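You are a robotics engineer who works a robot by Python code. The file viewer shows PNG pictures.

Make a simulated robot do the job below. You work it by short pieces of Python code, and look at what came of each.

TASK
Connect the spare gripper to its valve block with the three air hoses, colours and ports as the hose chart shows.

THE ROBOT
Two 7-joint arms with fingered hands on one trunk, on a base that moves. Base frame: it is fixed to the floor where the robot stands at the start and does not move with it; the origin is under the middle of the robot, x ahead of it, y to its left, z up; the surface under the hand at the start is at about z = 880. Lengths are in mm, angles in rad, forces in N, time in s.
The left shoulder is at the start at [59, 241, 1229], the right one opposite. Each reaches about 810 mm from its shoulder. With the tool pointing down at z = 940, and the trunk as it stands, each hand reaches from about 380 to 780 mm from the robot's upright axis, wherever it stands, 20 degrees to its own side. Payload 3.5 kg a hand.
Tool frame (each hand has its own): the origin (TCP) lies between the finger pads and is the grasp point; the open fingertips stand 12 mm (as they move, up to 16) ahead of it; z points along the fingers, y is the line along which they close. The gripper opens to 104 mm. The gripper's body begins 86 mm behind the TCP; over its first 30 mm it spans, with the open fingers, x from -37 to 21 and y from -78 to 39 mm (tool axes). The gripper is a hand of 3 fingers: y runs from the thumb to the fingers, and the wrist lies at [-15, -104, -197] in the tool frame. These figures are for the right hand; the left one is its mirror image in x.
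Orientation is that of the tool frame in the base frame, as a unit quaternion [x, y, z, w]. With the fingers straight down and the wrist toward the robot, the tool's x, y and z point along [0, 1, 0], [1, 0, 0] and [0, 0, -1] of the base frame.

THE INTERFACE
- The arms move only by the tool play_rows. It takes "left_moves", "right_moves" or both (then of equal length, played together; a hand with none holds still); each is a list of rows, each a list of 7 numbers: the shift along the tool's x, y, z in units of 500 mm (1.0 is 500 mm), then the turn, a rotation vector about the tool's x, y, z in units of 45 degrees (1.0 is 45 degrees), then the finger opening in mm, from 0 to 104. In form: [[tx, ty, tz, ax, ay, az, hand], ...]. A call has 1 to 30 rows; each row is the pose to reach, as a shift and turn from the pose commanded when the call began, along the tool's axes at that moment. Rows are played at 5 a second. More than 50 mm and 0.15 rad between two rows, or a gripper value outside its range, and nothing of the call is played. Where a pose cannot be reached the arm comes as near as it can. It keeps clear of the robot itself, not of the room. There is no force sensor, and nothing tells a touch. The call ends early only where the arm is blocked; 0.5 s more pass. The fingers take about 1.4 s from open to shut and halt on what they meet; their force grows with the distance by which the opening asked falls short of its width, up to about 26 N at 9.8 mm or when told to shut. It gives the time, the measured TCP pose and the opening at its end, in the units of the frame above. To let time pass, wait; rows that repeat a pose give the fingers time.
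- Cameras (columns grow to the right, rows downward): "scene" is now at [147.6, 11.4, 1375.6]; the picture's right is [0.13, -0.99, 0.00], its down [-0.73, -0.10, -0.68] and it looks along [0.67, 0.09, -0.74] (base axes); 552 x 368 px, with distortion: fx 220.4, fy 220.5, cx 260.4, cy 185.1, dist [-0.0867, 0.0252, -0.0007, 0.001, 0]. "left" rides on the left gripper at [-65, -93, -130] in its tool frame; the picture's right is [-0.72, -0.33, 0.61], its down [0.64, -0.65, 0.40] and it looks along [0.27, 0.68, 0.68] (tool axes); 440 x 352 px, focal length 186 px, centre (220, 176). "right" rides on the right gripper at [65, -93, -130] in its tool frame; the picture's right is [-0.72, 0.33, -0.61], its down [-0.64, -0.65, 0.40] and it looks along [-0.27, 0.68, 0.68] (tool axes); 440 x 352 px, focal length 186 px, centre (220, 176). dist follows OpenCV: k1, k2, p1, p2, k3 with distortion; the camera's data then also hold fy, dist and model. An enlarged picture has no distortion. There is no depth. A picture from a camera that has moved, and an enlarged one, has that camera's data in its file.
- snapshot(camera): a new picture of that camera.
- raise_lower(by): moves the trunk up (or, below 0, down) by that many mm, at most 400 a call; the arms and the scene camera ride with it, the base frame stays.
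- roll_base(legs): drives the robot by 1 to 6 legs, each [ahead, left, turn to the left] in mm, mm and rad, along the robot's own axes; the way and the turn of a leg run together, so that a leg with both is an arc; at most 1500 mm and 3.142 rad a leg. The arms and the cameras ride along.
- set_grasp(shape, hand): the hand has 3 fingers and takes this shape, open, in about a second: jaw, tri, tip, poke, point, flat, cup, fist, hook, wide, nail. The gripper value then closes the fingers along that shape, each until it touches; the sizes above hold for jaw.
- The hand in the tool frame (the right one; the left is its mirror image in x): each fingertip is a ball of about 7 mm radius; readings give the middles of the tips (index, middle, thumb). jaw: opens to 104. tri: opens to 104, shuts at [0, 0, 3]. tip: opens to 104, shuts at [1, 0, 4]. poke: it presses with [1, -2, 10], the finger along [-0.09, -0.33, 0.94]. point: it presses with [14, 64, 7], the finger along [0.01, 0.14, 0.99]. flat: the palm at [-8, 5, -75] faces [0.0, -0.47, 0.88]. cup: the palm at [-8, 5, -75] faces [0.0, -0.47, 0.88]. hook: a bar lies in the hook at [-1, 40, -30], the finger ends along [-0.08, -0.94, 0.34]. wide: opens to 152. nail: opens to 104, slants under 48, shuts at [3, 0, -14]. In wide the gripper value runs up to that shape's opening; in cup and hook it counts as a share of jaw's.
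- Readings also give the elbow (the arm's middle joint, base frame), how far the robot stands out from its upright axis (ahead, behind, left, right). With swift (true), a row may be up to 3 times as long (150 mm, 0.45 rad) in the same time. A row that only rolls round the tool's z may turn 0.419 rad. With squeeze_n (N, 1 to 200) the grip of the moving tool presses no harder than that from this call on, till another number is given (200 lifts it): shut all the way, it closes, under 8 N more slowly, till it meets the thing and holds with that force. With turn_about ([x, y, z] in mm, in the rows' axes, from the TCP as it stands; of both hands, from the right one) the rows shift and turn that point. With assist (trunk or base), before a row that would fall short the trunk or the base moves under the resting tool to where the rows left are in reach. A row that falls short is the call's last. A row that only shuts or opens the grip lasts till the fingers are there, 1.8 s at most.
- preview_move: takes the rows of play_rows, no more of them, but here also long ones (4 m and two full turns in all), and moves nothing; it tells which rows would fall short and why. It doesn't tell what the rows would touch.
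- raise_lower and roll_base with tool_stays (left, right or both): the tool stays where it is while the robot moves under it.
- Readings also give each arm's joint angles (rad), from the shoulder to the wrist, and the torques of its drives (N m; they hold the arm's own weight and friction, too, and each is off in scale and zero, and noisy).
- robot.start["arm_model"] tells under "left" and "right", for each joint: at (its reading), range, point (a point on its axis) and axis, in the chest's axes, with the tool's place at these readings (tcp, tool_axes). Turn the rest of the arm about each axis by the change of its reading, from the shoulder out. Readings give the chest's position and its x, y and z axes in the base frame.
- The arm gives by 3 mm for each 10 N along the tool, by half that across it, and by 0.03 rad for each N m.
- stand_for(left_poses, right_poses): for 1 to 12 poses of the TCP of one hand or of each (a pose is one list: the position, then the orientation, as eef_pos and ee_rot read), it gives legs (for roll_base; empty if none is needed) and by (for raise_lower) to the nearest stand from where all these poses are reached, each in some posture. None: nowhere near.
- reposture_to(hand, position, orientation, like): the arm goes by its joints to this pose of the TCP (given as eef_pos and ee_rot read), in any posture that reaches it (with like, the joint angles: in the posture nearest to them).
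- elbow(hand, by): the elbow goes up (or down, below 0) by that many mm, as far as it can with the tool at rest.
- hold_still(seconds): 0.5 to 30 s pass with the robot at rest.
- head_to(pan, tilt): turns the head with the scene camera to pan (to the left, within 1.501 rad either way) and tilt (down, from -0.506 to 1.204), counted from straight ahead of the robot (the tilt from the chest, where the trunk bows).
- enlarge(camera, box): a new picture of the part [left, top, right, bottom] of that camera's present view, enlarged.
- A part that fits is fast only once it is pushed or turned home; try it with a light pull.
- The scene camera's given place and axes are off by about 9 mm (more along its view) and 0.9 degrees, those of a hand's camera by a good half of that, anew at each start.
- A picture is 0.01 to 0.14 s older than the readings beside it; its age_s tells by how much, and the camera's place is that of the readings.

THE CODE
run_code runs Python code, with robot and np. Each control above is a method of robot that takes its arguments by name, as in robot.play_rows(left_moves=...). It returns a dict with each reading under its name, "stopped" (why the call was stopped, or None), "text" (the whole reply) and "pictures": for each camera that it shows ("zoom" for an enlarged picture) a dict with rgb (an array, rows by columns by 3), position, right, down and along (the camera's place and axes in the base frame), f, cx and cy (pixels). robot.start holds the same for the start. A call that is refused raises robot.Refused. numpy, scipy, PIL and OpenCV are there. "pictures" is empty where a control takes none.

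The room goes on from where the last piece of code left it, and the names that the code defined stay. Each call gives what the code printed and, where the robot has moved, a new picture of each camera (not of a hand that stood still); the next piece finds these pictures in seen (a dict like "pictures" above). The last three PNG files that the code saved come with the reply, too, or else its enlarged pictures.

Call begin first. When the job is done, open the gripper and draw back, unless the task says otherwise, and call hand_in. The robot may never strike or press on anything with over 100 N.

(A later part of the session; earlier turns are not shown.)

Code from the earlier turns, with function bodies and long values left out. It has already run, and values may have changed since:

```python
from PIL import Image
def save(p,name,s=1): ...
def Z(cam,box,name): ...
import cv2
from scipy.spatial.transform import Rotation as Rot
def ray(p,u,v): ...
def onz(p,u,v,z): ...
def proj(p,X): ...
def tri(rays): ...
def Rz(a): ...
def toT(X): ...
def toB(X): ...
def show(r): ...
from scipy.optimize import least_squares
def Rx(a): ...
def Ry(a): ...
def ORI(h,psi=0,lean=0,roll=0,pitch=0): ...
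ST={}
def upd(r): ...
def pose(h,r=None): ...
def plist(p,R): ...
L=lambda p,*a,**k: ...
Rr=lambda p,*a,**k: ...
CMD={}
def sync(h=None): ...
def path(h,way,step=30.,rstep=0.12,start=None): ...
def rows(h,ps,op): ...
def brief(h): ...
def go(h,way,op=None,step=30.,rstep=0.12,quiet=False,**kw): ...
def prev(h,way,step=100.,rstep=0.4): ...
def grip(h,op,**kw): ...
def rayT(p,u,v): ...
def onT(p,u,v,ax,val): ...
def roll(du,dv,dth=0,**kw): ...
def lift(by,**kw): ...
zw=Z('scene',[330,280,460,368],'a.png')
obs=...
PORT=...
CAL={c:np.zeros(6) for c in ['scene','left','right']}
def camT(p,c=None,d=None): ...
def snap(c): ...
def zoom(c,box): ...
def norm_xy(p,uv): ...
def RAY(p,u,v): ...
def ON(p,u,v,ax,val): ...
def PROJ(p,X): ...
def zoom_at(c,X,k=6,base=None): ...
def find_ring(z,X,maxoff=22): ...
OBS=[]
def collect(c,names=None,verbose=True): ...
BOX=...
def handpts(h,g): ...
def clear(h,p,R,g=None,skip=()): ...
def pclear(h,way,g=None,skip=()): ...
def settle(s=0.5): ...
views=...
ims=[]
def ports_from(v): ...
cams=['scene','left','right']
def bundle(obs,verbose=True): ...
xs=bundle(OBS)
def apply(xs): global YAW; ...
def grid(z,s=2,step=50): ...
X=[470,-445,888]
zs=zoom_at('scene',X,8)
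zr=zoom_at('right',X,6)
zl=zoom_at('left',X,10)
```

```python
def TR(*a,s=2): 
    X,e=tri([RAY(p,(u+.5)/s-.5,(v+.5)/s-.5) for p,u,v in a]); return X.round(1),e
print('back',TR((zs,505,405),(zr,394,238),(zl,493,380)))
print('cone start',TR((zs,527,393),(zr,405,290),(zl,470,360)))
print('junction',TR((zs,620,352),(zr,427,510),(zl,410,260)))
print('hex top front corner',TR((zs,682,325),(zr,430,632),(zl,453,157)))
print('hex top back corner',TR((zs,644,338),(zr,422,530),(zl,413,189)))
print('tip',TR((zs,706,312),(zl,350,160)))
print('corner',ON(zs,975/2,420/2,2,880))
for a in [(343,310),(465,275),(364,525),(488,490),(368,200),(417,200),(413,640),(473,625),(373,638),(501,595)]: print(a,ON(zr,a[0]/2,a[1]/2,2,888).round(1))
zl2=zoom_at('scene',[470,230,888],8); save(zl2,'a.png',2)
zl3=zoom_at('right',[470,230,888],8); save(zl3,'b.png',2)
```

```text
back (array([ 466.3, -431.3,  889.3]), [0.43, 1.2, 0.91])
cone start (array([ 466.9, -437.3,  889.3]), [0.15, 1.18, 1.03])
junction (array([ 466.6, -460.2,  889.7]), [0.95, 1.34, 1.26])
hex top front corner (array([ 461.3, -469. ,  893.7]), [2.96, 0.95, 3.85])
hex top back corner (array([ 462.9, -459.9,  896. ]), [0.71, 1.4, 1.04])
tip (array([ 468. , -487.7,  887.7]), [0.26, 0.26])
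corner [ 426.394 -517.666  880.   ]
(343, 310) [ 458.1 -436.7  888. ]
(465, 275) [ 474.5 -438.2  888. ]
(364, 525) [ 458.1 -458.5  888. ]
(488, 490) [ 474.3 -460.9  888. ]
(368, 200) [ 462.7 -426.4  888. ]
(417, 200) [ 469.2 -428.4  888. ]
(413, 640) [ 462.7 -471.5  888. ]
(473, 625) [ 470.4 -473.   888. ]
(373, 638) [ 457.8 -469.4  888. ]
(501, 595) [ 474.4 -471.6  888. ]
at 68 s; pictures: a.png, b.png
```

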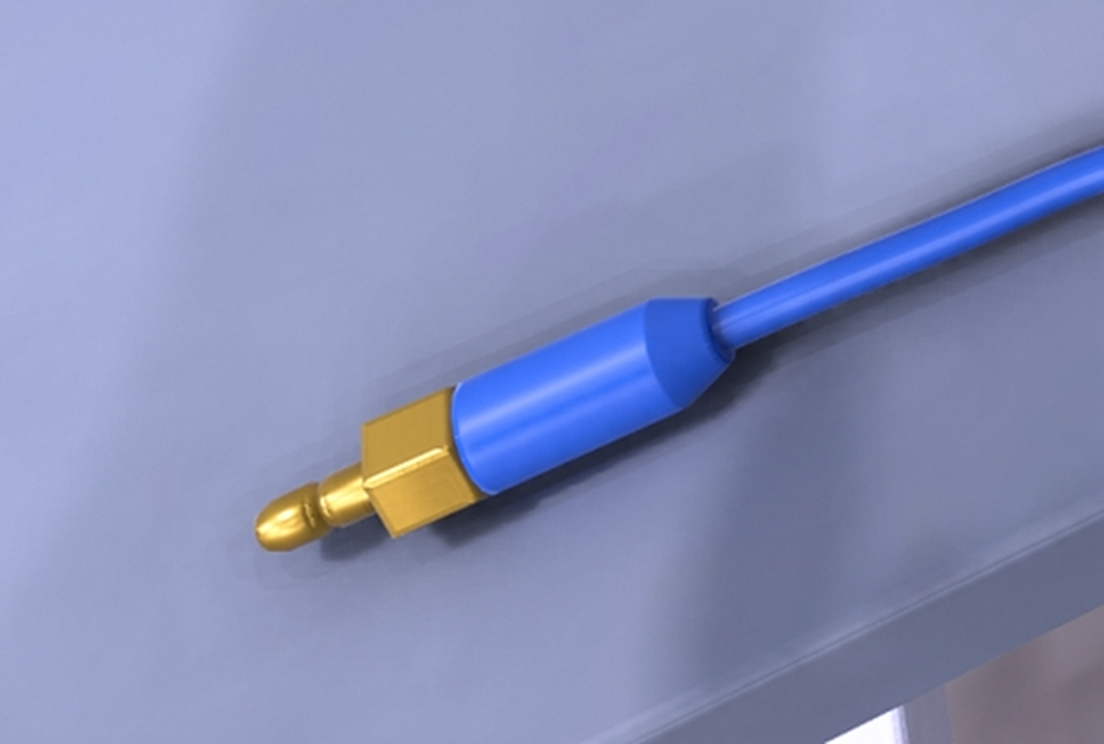

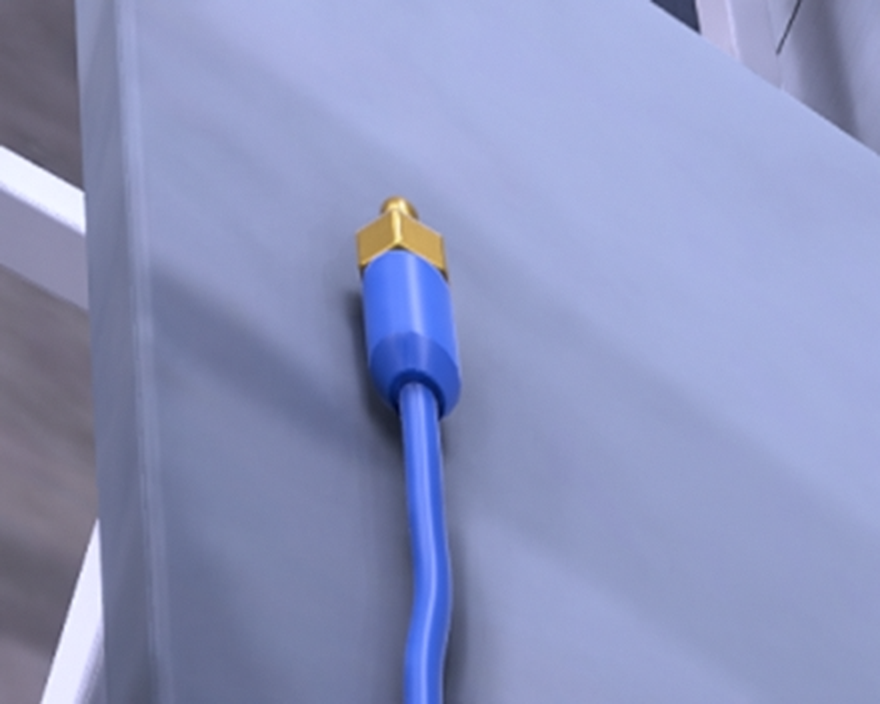

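```python
PROF=[(0,0),(0,1.8),(1.0,2.8),(3,3.6),(5,3.75),(16,3.75),(16,8.5),(26,8.5),(26,8),(50,8),(56,5),(56,3),(75,3)]
def axis(yaw,pit):
    y,p=np.radians([yaw,pit]); return np.array([np.cos(y)*np.cos(p),np.sin(y)*np.cos(p),np.sin(p)])
def ang(a): return np.degrees(np.arctan2(a[1],a[0])),np.degrees(np.arcsin(a[2]/np.linalg.norm(a)))
def circ(c,a,r,n=40):
    e1=np.cross(a,[0,0,1.]);e1/=np.linalg.norm(e1);e2=np.cross(a,e1);t=np.linspace(0,2*np.pi,n)
    return c+r*(np.outer(np.cos(t),e1)+np.outer(np.sin(t),e2))
def overlay(z,tip=None,a=None,s=2,marks=()):
    im=np.array(Image.fromarray(z['rgb']).resize((z['rgb'].shape[1]*s,z['rgb'].shape[0]*s),Image.LANCZOS))
    def poly(P,col):
        q=(PROJ(z,P)+.5)*s-.5; cv2.polylines(im,[np.round(q*16).astype(np.int32)],False,col,1,cv2.LINE_AA,4)
    if tip is not None:
        o,_=camT(z); n=np.cross(a,tip-o);n/=np.linalg.norm(n)
        for sg in(1,-1): poly(np.array([tip-a*t+sg*r*n for t,r in PROF]),(0,255,0))
        for t,r in [(0,1.8),(26,8),(50,8),(56,5)]: poly(circ(tip-a*t,a,r),(0,255,0))
    for n in marks:
        for r in (11.6,4.2): poly(circ(PORT[n],axis(YAW[n],0),r),(255,0,255))
    return im
def score(z,col):
    im=cv2.GaussianBlur(z['rgb'].astype(np.float32),(0,0),0.7); R,G,B=im[...,0],im[...,1],im[...,2]; S=R+G+B+30
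    if col=='brass': return (R-B)/S-0.03
    if col=='blue': return (B-R)/S-0.2
    if col=='red': return (R-np.maximum(G,B))/S-0.1
    if col=='yellow': return (R-B)/S-0.05
from scipy.ndimage import map_coordinates
def sil_pts(z,tip,a):
    o,_=camT(z); n=np.cross(a,tip-o);n/=np.linalg.norm(n); m=np.cross(n,a); m*=np.sign(m@(o-tip))
    out=[]
    for sg in(1,-1):
        for t in np.arange(28,49,1.5): out.append((t,sg*8.0,0,sg*n,'boot'))
        for t in (4,5,6,9.5,10.5,11.5,12.5,13.5,14.5): out.append((t,sg*3.75,0,sg*n,'nose'))
    for ph in np.radians([-50,-30,-10,10,30,50]): out.append((26,8*np.sin(ph),8*np.cos(ph),a,'junc'))
    out.append((1.2,0,0,a,'tip'))
    return out,n,m
def fitplug(zs,tip,a,col,iters=(4,2,1.2),verbose=True,fixz=None):
    x=np.r_[tip,ang(a)].astype(float); xi=x.copy()
    SC=[{'b':score(z,col),'n':score(z,'brass'),'j':None} for z in zs]
    for z,sc in zip(zs,SC):
        if col=='yellow':
            im=cv2.GaussianBlur(z['rgb'].astype(np.float32),(0,0),0.7); sc['j']=None
        else: sc['j']=sc['b']
    for rng in iters:
        tip,a=x[:3],axis(*x[3:]); M=[]
        for z,sc in zip(zs,SC):
            pts,n,m=sil_pts(z,tip,a)
            for t,cn,cm,dirn,kind in pts:
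                img={'boot':sc['b'],'junc':sc['j'],'nose':sc['n'],'tip':sc['n']}[kind]
                if img is None: continue
                P=tip-a*t+cn*n+cm*m; q=PROJ(z,P); d=PROJ(z,P+dirn)-q
                if np.linalg.norm(d)<1e-3: continue
                o,_=camT(z); pxmm=z['f']/((P-o)@camT(z)[1][:,2]); d/=np.linalg.norm(d)
                if kind=='tip':
                    sn=np.linalg.norm(np.cross(a,(P-o)/np.linalg.norm(P-o))); ex=1.2*sn+2.6*np.sqrt(max(0,1-sn*sn))*0.85
                else: ex=0
                ss=np.arange(-rng*pxmm,rng*pxmm,0.25)+ex*pxmm; Q=q+ss[:,None]*d
                H,W=img.shape
                if Q.min()<1 or Q[:,0].max()>W-2 or Q[:,1].max()>H-2: continue
                v=map_coordinates(img,[Q[:,1],Q[:,0]],order=1); k=np.where((v[:-1]>0)&(v[1:]<=0))[0]
                if len(k)==0: continue
                k=k[np.argmin(abs(ss[k]-ex*pxmm))]
                M.append((z,t,cn,cm,n,m,Q[k],d,pxmm,kind,ex))
        def res(x):
            tip,a=x[:3],axis(*x[3:]); r=[]
            for z,t,cn,cm,n,m,Q,d,pxmm,kind,ex in M:
                r.append(((PROJ(z,tip-a*t+cn*n+cm*m)-Q)@d/pxmm+ex)/0.3)
            r+=list((x-xi)/np.array([5,5,5,10,10]))
            if fixz is not None: r+=[(x[2]-fixz)/0.1,x[4]/0.1]
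            return np.array(r)
        s=least_squares(res,x,loss='cauchy'); x=s.x
    if verbose:
        r=res(x)[:len(M)]*0.3
        for z in zs: print('  ',z['cam'],{k:(len(e),round(float(np.median(e)),2),round(float(np.std(e)),2)) for k in('boot','nose','junc','tip') for e in [[ri for ri,mm in zip(r,M) if mm[0] is z and mm[9]==k]] if e})
        print('tip',x[:3].round(2),'yaw,pitch',x[3:].round(2))
    return x[:3],axis(*x[3:])
def tile(ims,name,cols=2):
    h=max(i.shape[0] for i in ims);w=max(i.shape[1] for i in ims);rows_=(len(ims)+cols-1)//cols
    T=np.zeros((h*rows_,w*min(cols,len(ims)),3),np.uint8)
    for k,i in enumerate(ims): T[k//cols*h:k//cols*h+i.shape[0],k%cols*w:k%cols*w+i.shape[1]]=i
    Image.fromarray(T).save(name)
bR=fitplug([zs,zr,zl],np.array([466.8,-487,889.]),axis(-90,0),'blue')
t0=ON(zl2,256/2,535/2,2,889);t1=ON(zl2,722/2,328/2,2,889);print(t0,t1,np.linalg.norm(t0-t1))
bL=fitplug([zl2,zl3],t0,(t0-t1)/np.linalg.norm(t0-t1),'blue')
tile([overlay(z,*bR) for z in(zs,zr)],'a.png');tile([overlay(z,*bL) for z in(zl2,zl3)],'b.png')
```

```text
scene {'boot': (28, 0.35, 0.25), 'nose': (4, -1.26, 0.32), 'junc': (6, 0.08, 0.52), 'tip': (1, 1.07, 0.0)}
   right {'boot': (6, -1.25, 0.11), 'nose': (11, 0.23, 0.59), 'junc': (5, 0.14, 0.27)}
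   left {'boot': (23, 0.44, 0.47), 'nose': (3, 0.41, 0.44), 'junc': (5, -0.31, 0.38), 'tip': (1, -0.1, 0.0)}
tip [ 466.2  -485.42  888.2 ] yaw,pitch [-92.29   0.03]
[464.974 264.373 889.   ] [464.67  210.827 889.   ] 53.54778857395956
   scene {'boot': (28, 0.41, 0.3), 'nose': (12, 0.39, 0.26), 'junc': (6, -0.02, 0.2), 'tip': (1, 0.05, 0.0)}
   right {'boot': (28, 0.46, 0.3), 'junc': (6, -0.04, 0.24)}
tip [466.05 265.02 886.97] yaw,pitch [87.87 -2.02]
at 68 s; pictures: none, as the robot has not moved
```

View /workdir/runs/start0/a.png

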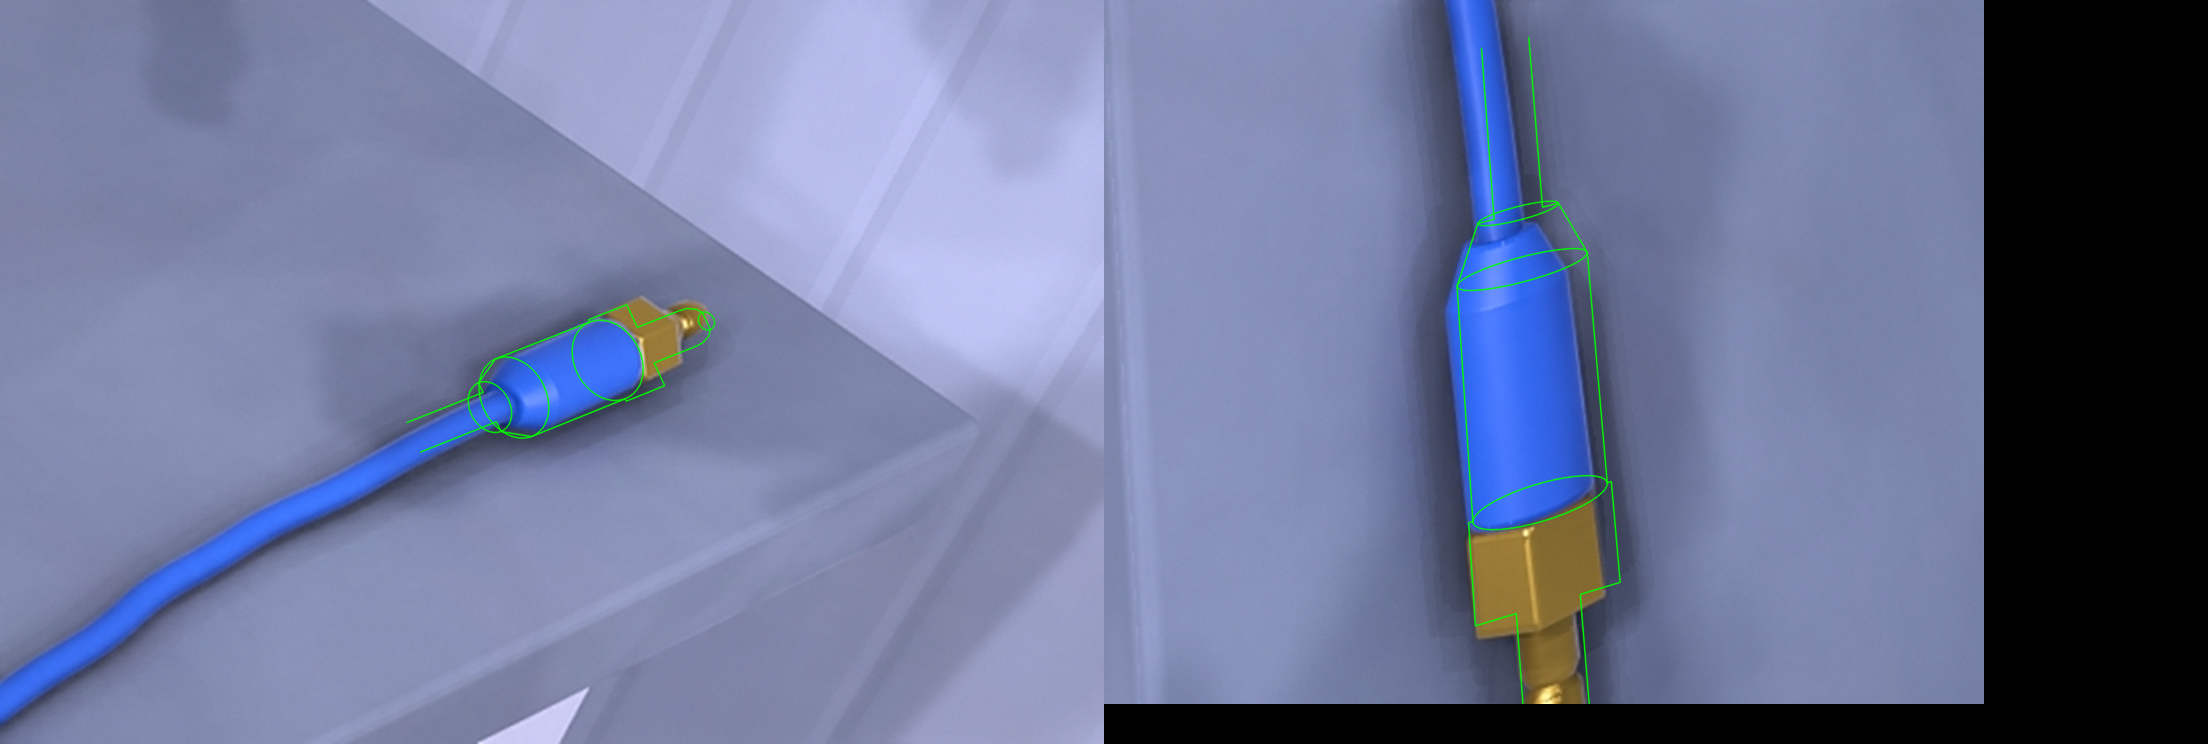

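View /workdir/runs/start0/b.png

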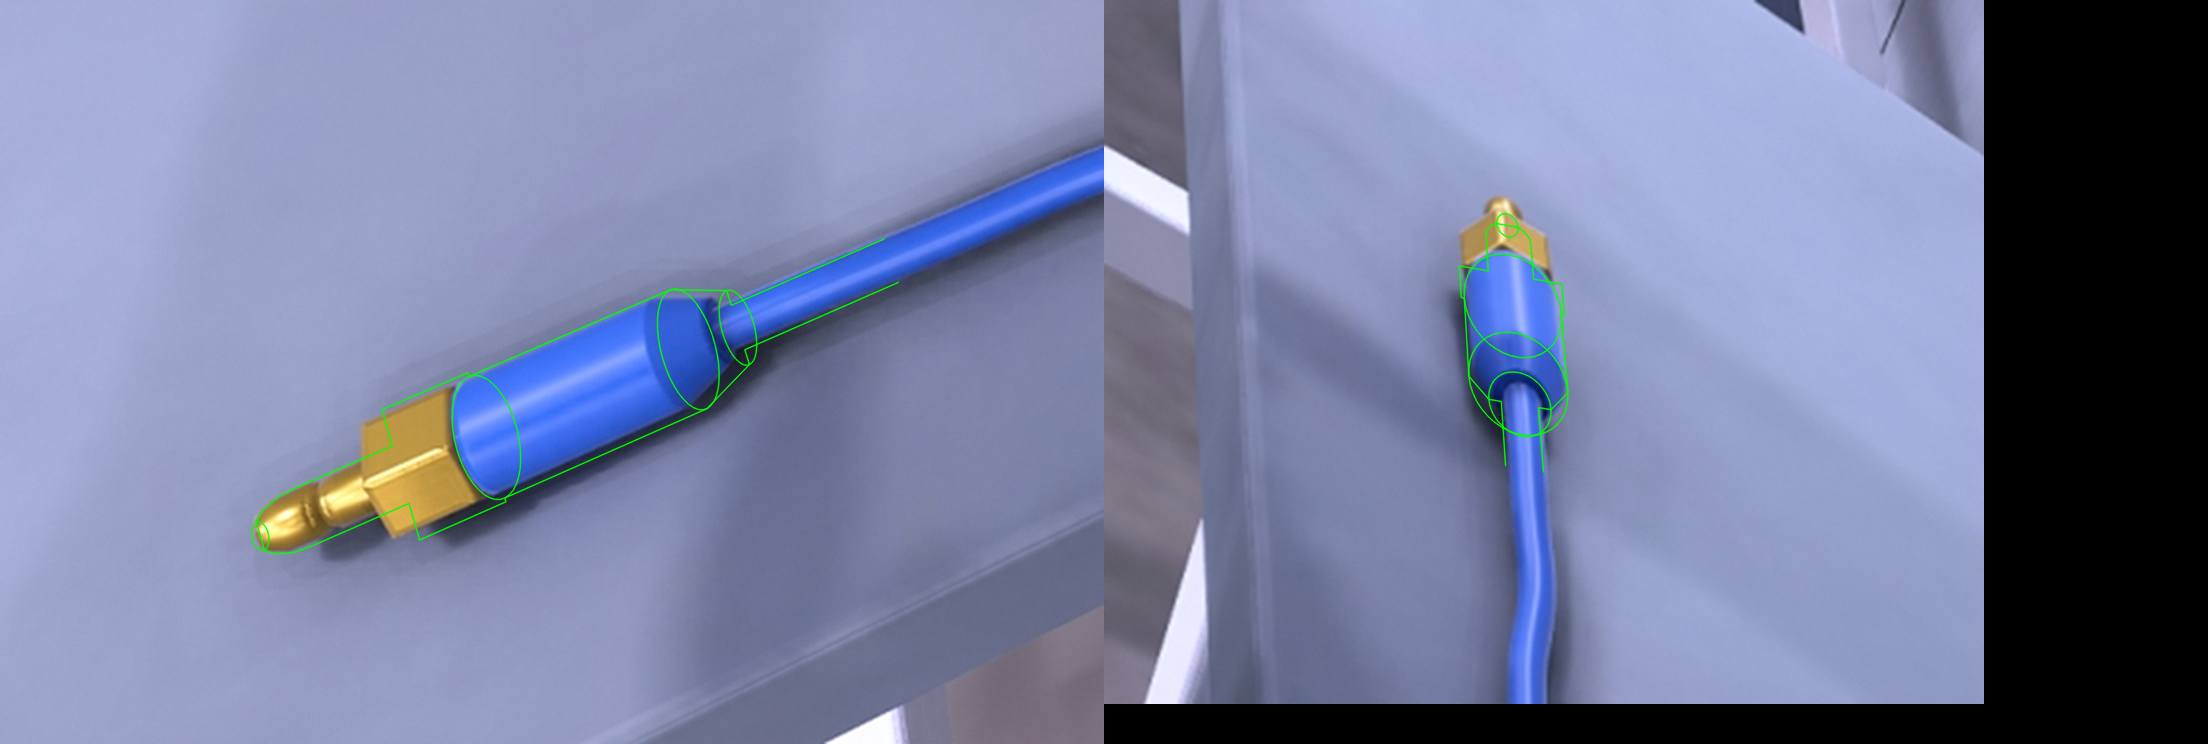

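```python
PROF=[(0,0),(0,1.8),(1.0,2.7),(3,3.4),(5,3.55),(14,3.55),(14,8.2),(26,8.2),(26,7.55),(48,7.55),(54,4.5),(54,2.8),(70,2.8)]
RB,RN=7.55,3.5
def sil_pts(z,tip,a):
    o,_=camT(z); n=np.cross(a,tip-o);n/=np.linalg.norm(n); m=np.cross(n,a); m*=np.sign(m@(o-tip))
    out=[]
    for sg in(1,-1):
        for t in np.arange(28,47.5,1.5): out.append((t,sg*RB,0,sg*n,'boot'))
        for t in (4,5,6,9.5,10.5,11.5): out.append((t,sg*RN,0,sg*n,'nose'))
    for ph in np.radians([-50,-30,-10,10,30,50]): out.append((26,RB*np.sin(ph),RB*np.cos(ph),a,'junc'))
    out.append((1.2,0,0,a,'tip'))
    return out,n,m
def overlay(z,tip=None,a=None,s=2,marks=()):
    im=np.array(Image.fromarray(z['rgb']).resize((int(z['rgb'].shape[1]*s),int(z['rgb'].shape[0]*s)),Image.LANCZOS))
    def poly(P,col):
        q=(PROJ(z,P)+.5)*s-.5; cv2.polylines(im,[np.round(q*16).astype(np.int32)],False,col,1,cv2.LINE_AA,4)
    if tip is not None:
        o,_=camT(z); n=np.cross(a,tip-o);n/=np.linalg.norm(n)
        for sg in(1,-1): poly(np.array([tip-a*t+sg*r*n for t,r in PROF]),(0,255,0))
        for t,r in [(0,1.8),(26,RB),(54,4.5)]: poly(circ(tip-a*t,a,r),(0,255,0))
    for n in marks:
        for r in (11.6,4.2): poly(circ(PORT[n],axis(YAW[n],0),r),(255,0,255))
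    return im
bL=fitplug([zl2,zl3],*bL,'blue'); bR=fitplug([zs,zr,zl],*bR,'blue')
ims=[]
for g in (50,30,15,5):
    grip('right',g,quiet=True); settle(); print(g,ST['right_opening'],ST['right_fingertips'])
    ims.append(zoom_at('left',pose('right')[0]+[0,0,25],4)['rgb'] if zoom_at('left',pose('right')[0]+[0,0,25],4) else zoom_at('scene',pose('right')[0]+[0,0,25],6)['rgb'])
tile(ims,'a.png')
```

```text
scene {'boot': (26, -0.03, 0.05), 'nose': (12, 0.12, 0.1), 'junc': (6, -0.03, 0.14)}
   right {'boot': (26, -0.0, 0.22), 'junc': (5, 0.13, 0.1)}
tip [467.11 263.92 885.17] yaw,pitch [84.54 -7.96]
   scene {'boot': (26, -0.11, 0.1), 'nose': (8, 0.19, 0.22), 'junc': (6, -0.27, 0.14)}
   right {'junc': (5, 0.32, 0.23)}
   left {'boot': (26, 0.05, 0.08), 'nose': (5, -0.14, 0.53), 'junc': (6, -0.39, 0.26), 'tip': (1, 0.72, 0.0)}
tip [ 467.71 -485.89  889.61] yaw,pitch [-90.53   2.75]
50 49.2 [[5.7, 32.0, 4.7], [-11.4, 32.1, 3.9], [-0.6, -32.9, 3.0]]
30 28.9 [[6.4, 21.6, 4.1], [-10.6, 22.5, 4.1], [0.8, -22.8, 3.0]]
15 13.8 [[7.1, 14.1, 3.8], [-10.8, 15.9, 3.4], [0.2, -15.3, 2.4]]
5 5.2 [[5.3, 9.0, 4.0], [-11.8, 10.3, 3.2], [0.0, -10.7, 3.3]]
at 74 s; pictures: scene, right, a.png
```

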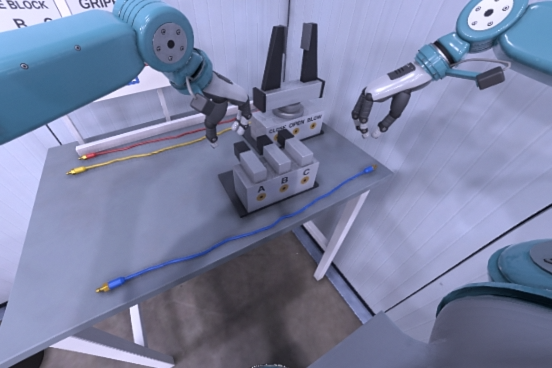

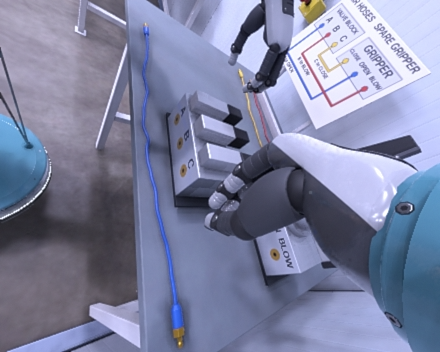

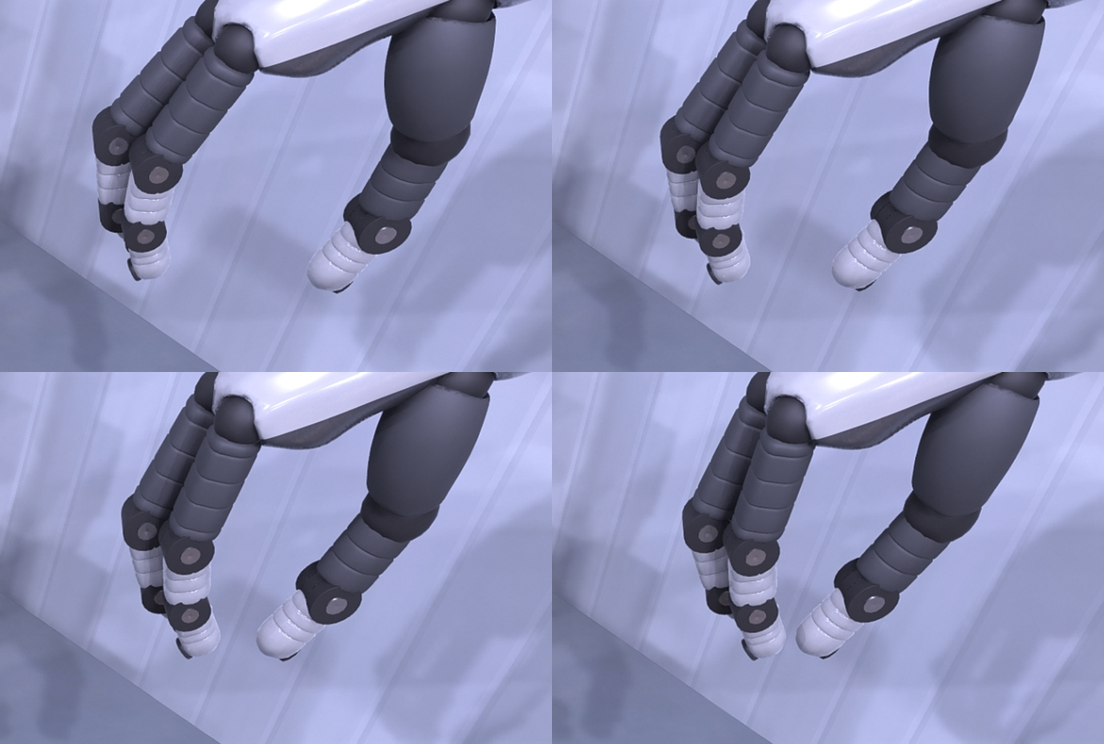

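```python
X=[730,-334,1070]
g1=zoom_at('scene',X,3);g2=zoom_at('left',X,2.2)
save(g1,'a.png',2);save(g2,'b.png',2)
```

```text
at 74 s; pictures: a.png, b.png
```

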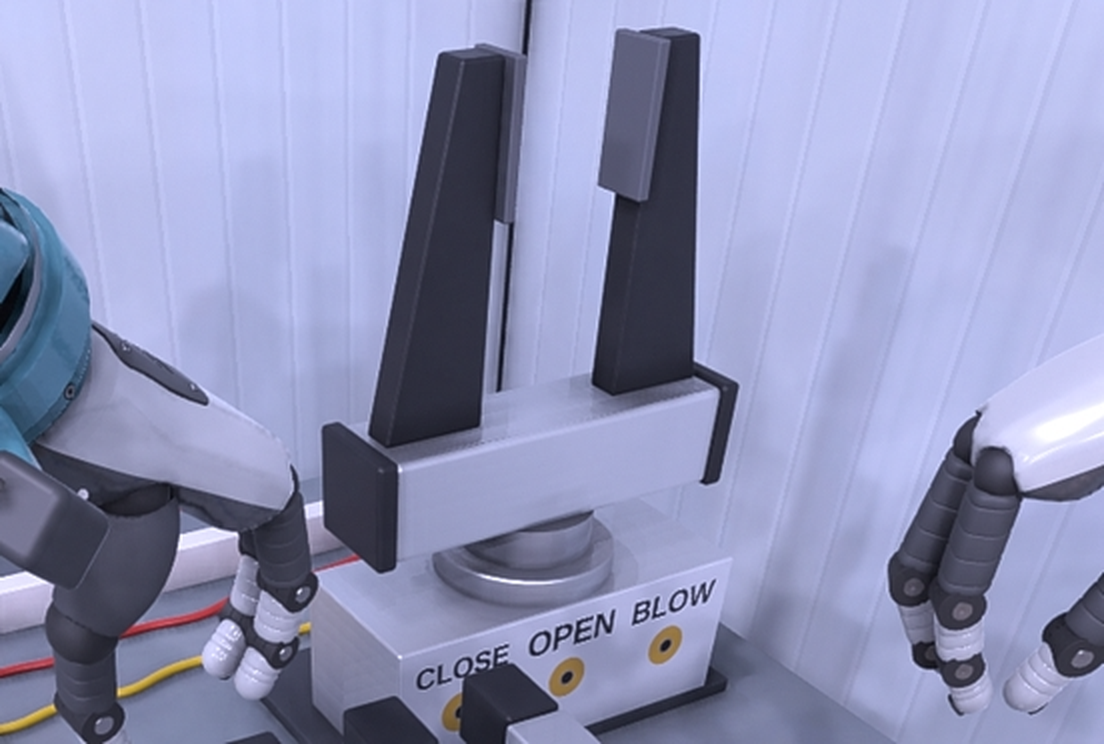

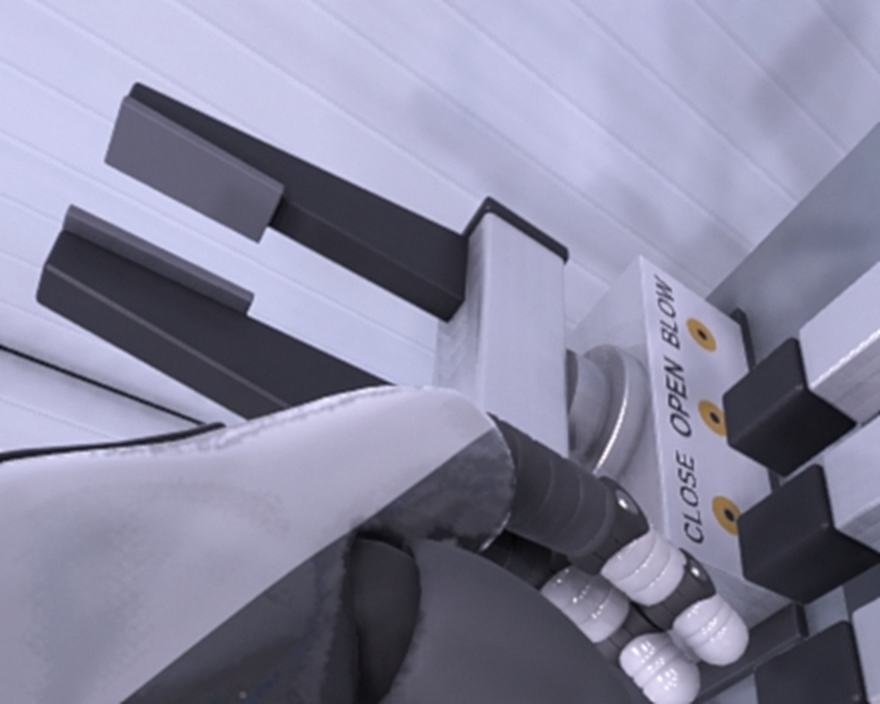

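```python
print('cap R top front',TR((g1,738,384),(g2,490,197)))
print('cap R bot front',TR((g1,720,482),(g2,568,252)))
print('finger R top front outer',TR((g1,700,33),(g2,138,83)))
print('pad R top front',TR((g1,664,40),(g2,124,98)))
print('pad R bot front',TR((g1,642,200),(g2,280,186)))
print('finger R bot front inner',TR((g1,612,394),(g2,462,298)))
print('finger L top front outer',TR((g1,462,58),(g2,45,265)))
print('block top front R',TR((g1,732,557),(g2,640,257)))
print('solC top back R',TR((g1,510,662),(g2,796,338)))
print('plate front R',TR((g1,726,680),(g2,741,309)))
print('block top front L',ON(g1,200,328,0,680.6), 'cap L', ON(g1,195,232,0,703))
# wall seam again, with calibrated scene camera
A=np.zeros((2,2));b=np.zeros(2)
for p,u,v in obs:
    p['cam']='scene';o,d=RAY(p,u,v); d2=d[:2]/np.linalg.norm(d[:2]); M=np.eye(2)-np.outer(d2,d2);A+=M;b+=M@o[:2]
print('seam',np.linalg.solve(A,b))
zw['cam']='scene'
for uv in [(190,368),(118,107)]: print(uv,ON(zw,*uv,2,0).round(0))
o,d=RAY(g1,263,5);print('corner seam',o,d)
```

```text
cap R top front (array([ 706.7, -442.4, 1061.4]), [0.44, 0.44])
cap R bot front (array([ 711.9, -449. , 1006.8]), [0.43, 0.43])
finger R top front outer (array([ 727.3, -397. , 1209.9]), [0.26, 0.26])
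pad R top front (array([ 717.8, -369.6, 1210.7]), [0.21, 0.21])
pad R bot front (array([ 715. , -367.1, 1153. ]), [0.47, 0.47])
finger R bot front inner (array([ 722.7, -371.8, 1064.4]), [0.43, 0.43])
finger L top front outer (array([ 724.7, -273.1, 1210.6]), [0.26, 0.26])
block top front R (array([ 685.8, -444.5,  974.1]), [0.23, 0.23])
solC top back R (array([ 548. , -194.5, 1046. ]), [5.81, 5.81])
plate front R (array([ 682.4, -459.5,  891.2]), [0.71, 0.71])
block top front L [ 680.6   -225.322  976.07 ] cap L [ 703.    -230.482 1063.49 ]
seam [ 147.9   -613.386]
(190, 368) [ 364. -539.    0.]
(118, 107) [ 644. -541.    0.]
corner seam [ 204.083   55.727 1307.8  ] [ 0.817 -0.562 -0.131]
at 74 s; pictures: none, as the robot has not moved
```

```python
BOX.update({'valve':([488,-260,880],[585,-70,978]),'vplate':([485,-280,880],[668,-50,890]),'grip':([681,-446,880],[785,-224,976]),'gplate':([679,-461,880],[850,-208,891]),
'cross':([703,-447,1005],[762,-226,1064]),'gfingL':([715,-304,1064],[752,-250,1212]),'gfingR':([715,-420,1064],[752,-366,1212]),'wall':([-1000,-700,0],[1300,-575,2500]),'table':([424,-517,850],[1090,416,880])}); BOX.pop('gfing')
for k in('solA','solB','solC'): BOX[k][1][2]=1015
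go('left',[([500,0,1080],ORI('left',30,10,0))],quiet=True)
roll(90,0); settle()
def grasp_pose(h,tip,a,s=38.5,lean=7,roll_=0,zc=None):
    yaw,_=ang(a); R=ORI(h,yaw,lean,roll_)
    c=tip-a*s; c=c.copy()
    if zc is not None: c[2]=zc
    return c-R@np.array([0,0,3.3]),R
tipR=np.array([466.8,-485.5,888.]);aR=axis(-90,0)
pg,Rg=grasp_pose('right',tipR,aR)
way=[(pg+[30,40,140],Rg),(pg+[0,0,50],Rg)]
print(pg,pclear('right',way,40)); prev('right',way+[(pg,Rg)])
go('right',way,op=40); settle(); print(ST['stands out'])
```

```text
base [132.6  99.7] 0.3 stopped None stands [506.0, 240.0, 312.0, 607.0]
[ 466.8   -446.598  891.275] (50.1, 'table', 0)
preview right 6 : every row is in reach
right fingertips at the last pose, as now bent (base frame): [[573.0, -304.0, 886.0], [579.0, -320.0, 889.0], [556.0, -315.0, 888.0]]
right t=80.1 p=[ 467.1 -446.4  940.8] err=[ 0.3  0.2 -0.5] aerr=[ 0.  -0.3  0.2] open=39.2 elbow=[ 119. -404. 1276.] q=[ 0.9   2.17 -1.21  2.12  1.56 -0.39  0.12] chest=[ 191.  100. 1161.]
[505.0, 240.0, 312.0, 589.0]
at 81 s; pictures: scene, right, left
```

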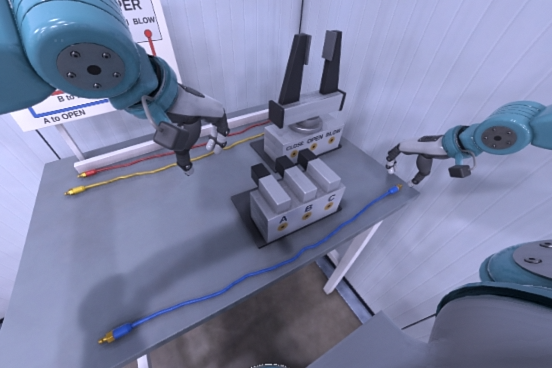

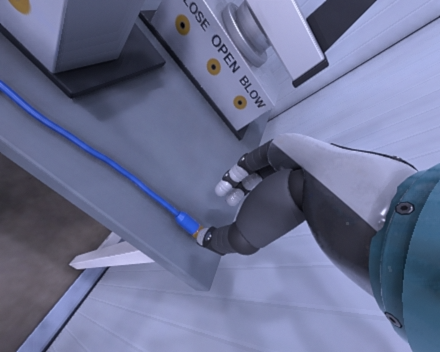

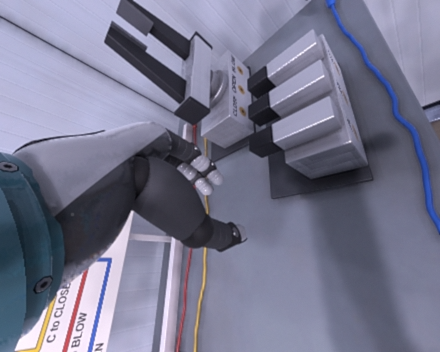

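```python
def fitplug(zs,tip,a,col,iters=(4,2,1.2,1.0),verbose=True,fixpitch=None,sig=0.8):
    nz=len(zs); x=np.r_[tip,ang(a),np.zeros(2*nz)].astype(float); xi=x.copy()
    SC=[{'b':score(z,col),'n':score(z,'brass')} for z in zs]
    sig=np.repeat(np.broadcast_to(sig,nz),2)
    PX=[z['f']/((tip-camT(z)[0])@camT(z)[1][:,2]) for z in zs]
    for rng in iters:
        tip,a=x[:3],axis(*x[3:5]); M=[]
        for iz,(z,sc) in enumerate(zip(zs,SC)):
            pts,n,m=sil_pts(z,tip,a); pxmm=PX[iz]; o,_=camT(z); off=x[5+2*iz:7+2*iz]*pxmm
            for t,cn,cm,dirn,kind in pts:
                if kind=='junc' and col=='yellow': continue
                img=sc['b'] if kind in('boot','junc') else sc['n']
                P=tip-a*t+cn*n+cm*m; q=PROJ(z,P); d=PROJ(z,P+dirn)-q; q=q+off
                if kind in('boot','nose'):
                    e=PROJ(z,P+a)-PROJ(z,P); e/=np.linalg.norm(e); d=d-e*(d@e)
                d/=np.linalg.norm(d)
                sn=np.linalg.norm(np.cross(a,(P-o)/np.linalg.norm(P-o))); cs=np.sqrt(max(0,1-sn*sn))
                ex=max(1.2*sn+1.8*cs,0.2*sn+2.7*cs,-1.8*sn+3.4*cs) if kind=='tip' else 0
                if kind=='nose' and a@(P-o)>0 and (14-t)*sn<7.4*cs: continue
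                ss=np.arange(-rng*pxmm,rng*pxmm,0.25)+ex*pxmm; Q=q+ss[:,None]*d
                H,W=img.shape
                if Q.min()<1 or Q[:,0].max()>W-2 or Q[:,1].max()>H-2: continue
                v=map_coordinates(img,[Q[:,1],Q[:,0]],order=1); k=np.where((v[:-1]>0)&(v[1:]<=0))[0]
                if len(k)==0: continue
                k=k[np.argmin(abs(ss[k]-ex*pxmm))]
                M.append((iz,t,cn,cm,n,m,Q[k],d,pxmm,kind,ex))
        cT=[camT(z) for z in zs]
        def res(x):
            tip,a=x[:3],axis(*x[3:5]); r=[]
            for iz,t,cn,cm,n,m,Q,d,pxmm,kind,ex in M:
                z=zs[iz];c=(tip-a*t+cn*n+cm*m-cT[iz][0])@cT[iz][1]; q=np.array([z['cx'],z['cy']])+z['f']*c[:2]/c[2]
                e=(((q-Q)/pxmm+x[5+2*iz:7+2*iz])@d+ex)/0.25
                r.append(np.sign(e)*np.sqrt(np.log1p(e*e)))
            r+=list((x-xi)[:5]/np.array([5,5,5,10,10]))+list(x[5:]/sig)
            if fixpitch is not None: r+=[(x[4]-fixpitch)/0.1]
            return np.array(r)
        s=least_squares(res,x); x=s.x
    if verbose:
        r=res(x)[:len(M)]; r=np.sign(r)*np.sqrt(np.expm1(r*r))*0.25
        for iz,z in enumerate(zs): print('  ',z['cam'],'off',x[5+2*iz:7+2*iz].round(1),{k:(len(e),round(float(np.median(e)),2),round(float(np.std(e)),2)) for k in('boot','nose','junc','tip') for e in [[ri for ri,mm in zip(r,M) if mm[0]==iz and mm[9]==k]] if e})
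        print('tip',x[:3].round(2),'yaw,pitch',x[3:5].round(2))
    return x[:3],axis(*x[3:5])
collect('right');collect('left');collect('scene')
z1=zoom_at('right',tipR-aR*28,6);z2=zoom_at('scene',tipR-aR*28,8)
bR=fitplug([z1,z2,zs,zr,zl],tipR,aR,'blue')
tile([overlay(z,*bR) for z in(z1,z2)],'a.png')
```

```text
right 26 CLOSE[-262.2  930.8] r11.9/0.08; OPEN[-332.3  930.9] r11.9/0.08; BLOW[-402.2  931.1] r11.8/0.11
left 27 CLOSE[-261.   932.4] r11.4/0.29; OPEN[-330.5  932.4] r11.5/0.31; BLOW[-399.8  932.4] r11.3/0.32
scene 28 A[-105.2  931.5] r11.5/0.30; B[-165.   931.5] r11.5/0.30; C[-224.6  931.5] r11.5/0.40; CLOSE[-264.1  931.3] r11.4/0.23; OPEN[-334.2  931.2] r11.5/0.26; BLOW[-403.9  931.4] r11.3/0.31
   right off [-0.3 -0.8] {'boot': (26, -0.12, 0.02), 'junc': (6, -0.01, 0.07)}
   scene off [-0.2 -0.2] {'boot': (26, -0.19, 0.05), 'nose': (4, 0.18, 0.12), 'junc': (6, -0.08, 0.18), 'tip': (1, 0.08, 0.0)}
   scene off [-0.2 -0.1] {'boot': (26, -0.06, 0.06), 'nose': (6, 0.18, 0.17), 'junc': (6, -0.02, 0.12), 'tip': (1, 0.1, 0.0)}
   right off [-1.3  1. ] {'boot': (26, -0.23, 0.05), 'nose': (7, 0.19, 0.08), 'junc': (6, -0.01, 0.02)}
   left off [-1.   1.1] {'boot': (26, 0.12, 0.07), 'junc': (6, -0.02, 0.11), 'tip': (1, -0.13, 0.0)}
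tip [ 467.16 -484.32  889.76] yaw,pitch [-89.5    0.56]
at 81 s; pictures: none, as the robot has not moved
```

```python
tipR=np.array([467.3,-484.5,889.3]);aR=axis(-89.5,0)
pg,Rg=grasp_pose('right',tipR,aR,s=38.5,lean=7,roll_=0)
go('right',[(pg+[0,0,10],Rg)],op=34,step=15); go('right',[(pg,Rg)],step=4); settle(); brief('right')
def tips(h):
    p,R=pose(h); return p+np.array(ST[h+'_fingertips'])@R.T
print(tips('right').round(1),ST['right_joint torques'])
z1=zoom_at('right',tipR-aR*30,5);z2=zoom_at('scene',tipR-aR*30,8)
tile([overlay(z,tipR,aR,1.5) for z in(z1,z2)],'a.png')
```

```text
right t=81.7 p=[ 467.5 -445.8  902.5] err=[ 0.6 -0.2 -0.1] aerr=[ 0.  -0.3  0.1] open=35.6 elbow=[ 131. -419. 1260.] q=[ 0.88  2.1  -1.3   2.1   1.33 -0.31  0.28] chest=[ 191.  100. 1161.]
right t=82.6 p=[ 467.2 -445.1  893.2] err=[0.3 0.5 0.6] aerr=[ 0.  -0.3  0.1] open=35.4 elbow=[ 135. -419. 1256.] q=[ 0.89  2.07 -1.33  2.1   1.27 -0.31  0.33] chest=[ 191.  100. 1161.]
right t=83.1 p=[ 467.2 -445.1  893.2] err=[0.3 0.5 0.6] aerr=[ 0.  -0.3  0.1] open=35.4 elbow=[ 135. -419. 1256.] q=[ 0.9   2.07 -1.33  2.1   1.27 -0.31  0.33] chest=[ 191.  100. 1161.]
[[ 490.6 -439.3  889.1]
 [ 490.9 -456.   890.4]
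 [ 441.9 -445.5  889.8]] [3.37, 14.47, 5.44, -2.43, -0.17, 0.34, 0.14]
at 83 s; pictures: scene, right, a.png
```

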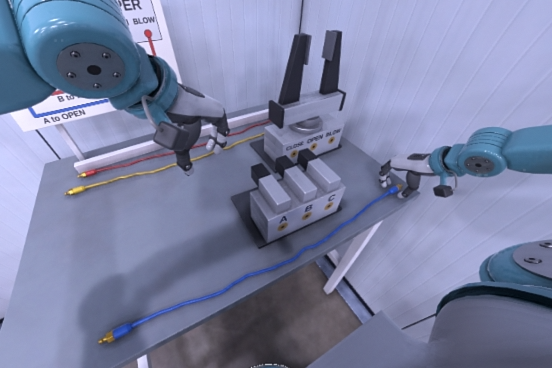

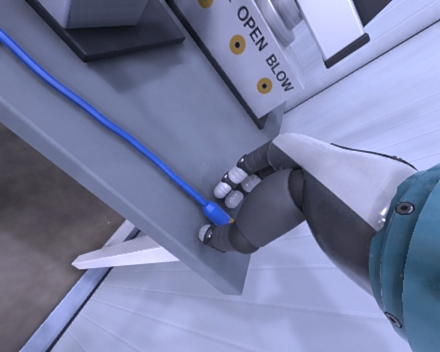

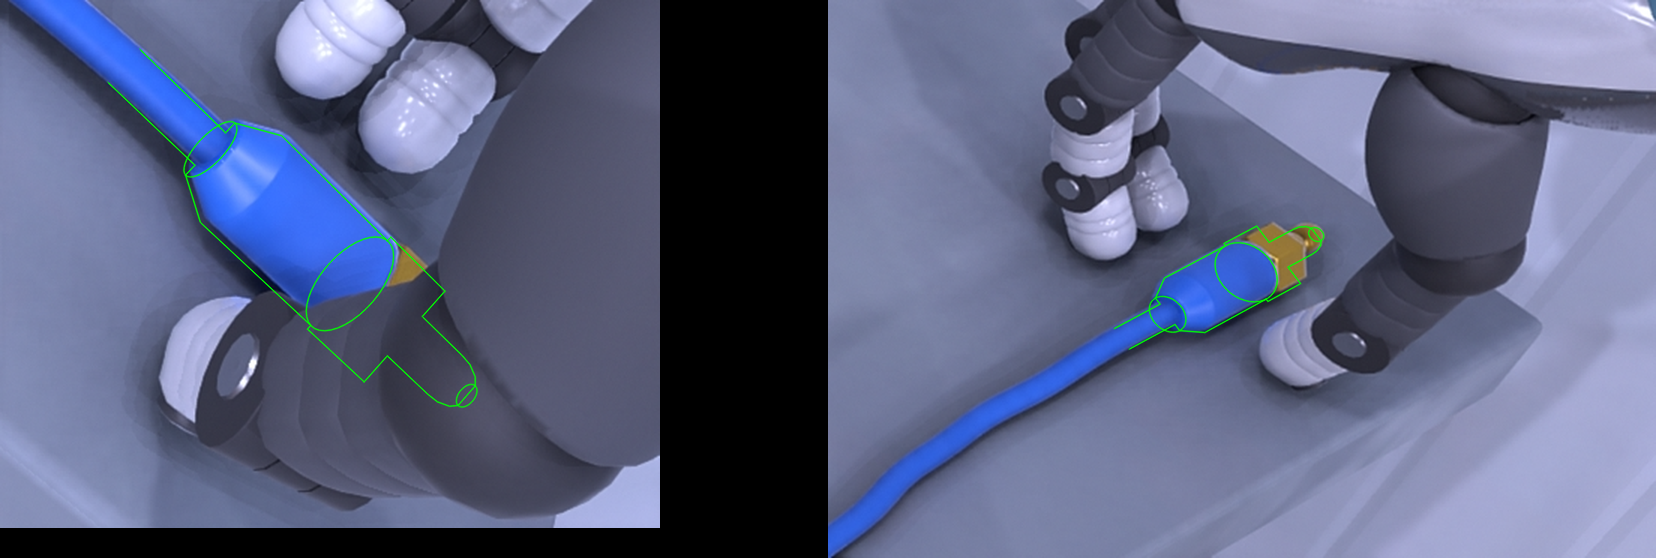

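```python
go('right',[(pg+[0.3,-1.0,-1.0],Rg)],step=4)
grip('right',20); grip('right',12); print(tips('right').round(1)); grip('right',0); settle(); brief('right')
print(tips('right').round(1),ST['right_fingertips'],ST['right_joint torques'])
z1=zoom_at('right',tipR-aR*30,5);z2=zoom_at('scene',tipR-aR*30,8)
tile([overlay(z,tipR,aR,1.5) for z in(z1,z2)],'a.png')
```

```text
right t=83.7 p=[ 468.7 -446.4  891.8] err=[1.5 0.2 0.2] aerr=[ 0.1 -0.4  0. ] open=35.5 elbow=[ 137. -418. 1252.] q=[ 0.89  2.07 -1.33  2.09  1.28 -0.3   0.32] chest=[ 191.  100. 1161.]
right t=85.4 p=[ 467.4 -447.7  893. ] err=[ 0.2 -1.1  1.4] aerr=[-0.2 -0.2  0.2] open=19.2 elbow=[ 133. -420. 1252.] q=[ 0.89  2.07 -1.33  2.09  1.27 -0.3   0.32] chest=[ 191.  100. 1161.]
right t=86.2 p=[ 467.3 -447.8  893.1] err=[ 0.1 -1.2  1.5] aerr=[-0.2 -0.2  0.2] open=16.0 elbow=[ 133. -420. 1252.] q=[ 0.89  2.07 -1.33  2.09  1.27 -0.3   0.32] chest=[ 191.  100. 1161.]
[[ 480.  -442.2  889.3]
 [ 480.6 -459.4  891.4]
 [ 455.6 -447.9  891.4]]
right t=86.8 p=[ 467.4 -447.8  893.4] err=[ 0.2 -1.2  1.8] aerr=[-0.2 -0.2  0.2] open=13.0 elbow=[ 133. -420. 1252.] q=[ 0.89  2.07 -1.33  2.09  1.27 -0.3   0.32] chest=[ 191.  100. 1161.]
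right t=87.3 p=[ 467.5 -447.9  893.5] err=[ 0.3 -1.3  1.9] aerr=[-0.2 -0.2  0.2] open=12.2 elbow=[ 133. -420. 1252.] q=[ 0.89  2.07 -1.33  2.09  1.27 -0.3   0.32] chest=[ 191.  100. 1161.]
[[ 479.3 -439.5  889.5]
 [ 480.6 -459.2  891.4]
 [ 457.  -449.   892.3]] [[8.7, 11.9, 3.0], [-11.1, 12.9, 3.6], [-0.9, -10.5, 1.3]] [2.81, 13.86, 4.85, -1.98, -0.09, 0.17, 0.16]
at 87 s; pictures: scene, right, a.png
```

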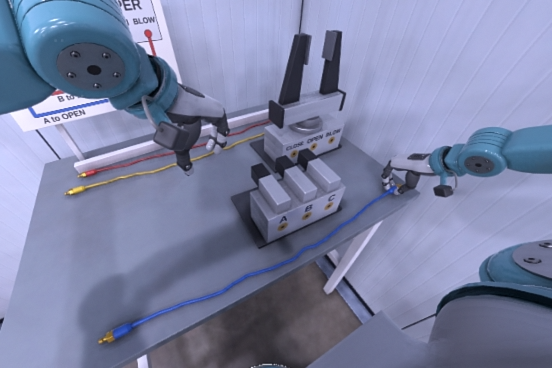

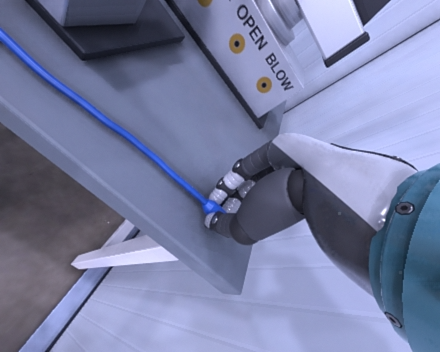

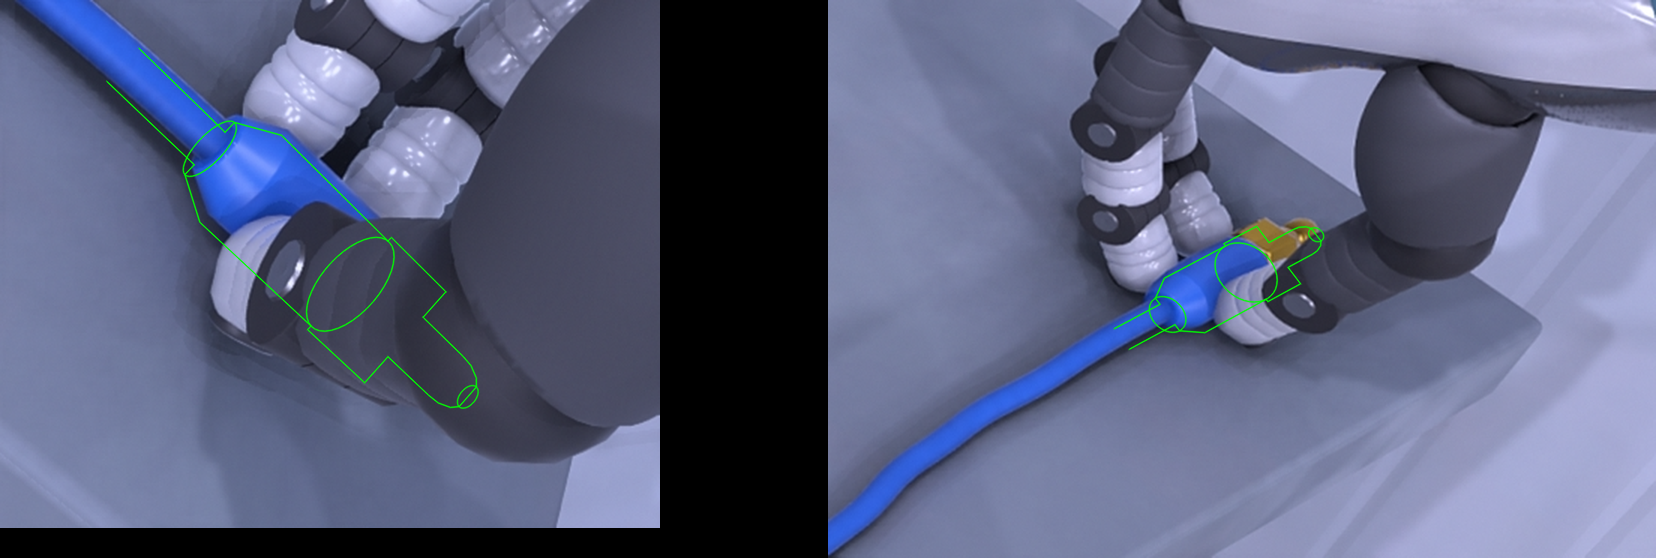

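```python
p0=CMD['right'][0].copy()
go('right',[(p0+[0,10,45],None)],step=6); settle(1.0); brief('right'); print(ST['right_fingertips'])
HELD={}
def to_tool(h,tip,a):
    p,R=pose(h); return R.T@(tip-p),R.T@a
def from_tool(h,pr=None):
    p,R=pr or pose(h); t,a=HELD[h]; return p+R@t,R@a
HELD['right']=(Rg.T@(tipR+[1.5,0,0.5]-np.array([467.5,-447.9,893.5])),Rg.T@aR)
t,a=from_tool('right')
z1=zoom_at('right',t-a*35,6);z2=zoom_at('scene',t-a*28,8);z3=zoom_at('left',t-a*28,10)
zz=[z for z in(z1,z2,z3) if z]
t,a=fitplug(zz,t,a,'blue'); print(to_tool('right',t,a))
tile([overlay(z,t,a,1.5) for z in zz],'a.png')
```

```text
right t=89.4 p=[ 466.9 -438.6  936.7] err=[-0.4 -2.   0.1] aerr=[-0.2 -0.2  0.2] open=11.3 elbow=[ 122. -405. 1275.] q=[ 0.87  2.17 -1.2   2.15  1.48 -0.36  0.2 ] chest=[ 191.  100. 1161.]
right t=90.4 p=[ 466.7 -438.4  936.8] err=[-0.5 -1.8  0.2] aerr=[-0.2 -0.2  0.2] open=10.8 elbow=[ 122. -405. 1275.] q=[ 0.87  2.17 -1.2   2.15  1.48 -0.37  0.2 ] chest=[ 191.  100. 1161.]
[[3.4, 12.1, 3.7], [-12.1, 11.2, 2.8], [1.8, -10.9, 2.2]]
   right off [ 0.3 -0.3] {'boot': (10, 0.01, 0.04)}
   scene off [0.3 0.5] {'boot': (17, 0.14, 0.14), 'nose': (2, -0.04, 0.04), 'junc': (3, -0.03, 0.04)}
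tip [ 466.68 -478.95  932.09] yaw,pitch [-95.11   2.94]
(array([-39.604,  -0.527,   9.719]), array([-0.992, -0.1  ,  0.072]))
at 90 s; pictures: scene, right, a.png
```

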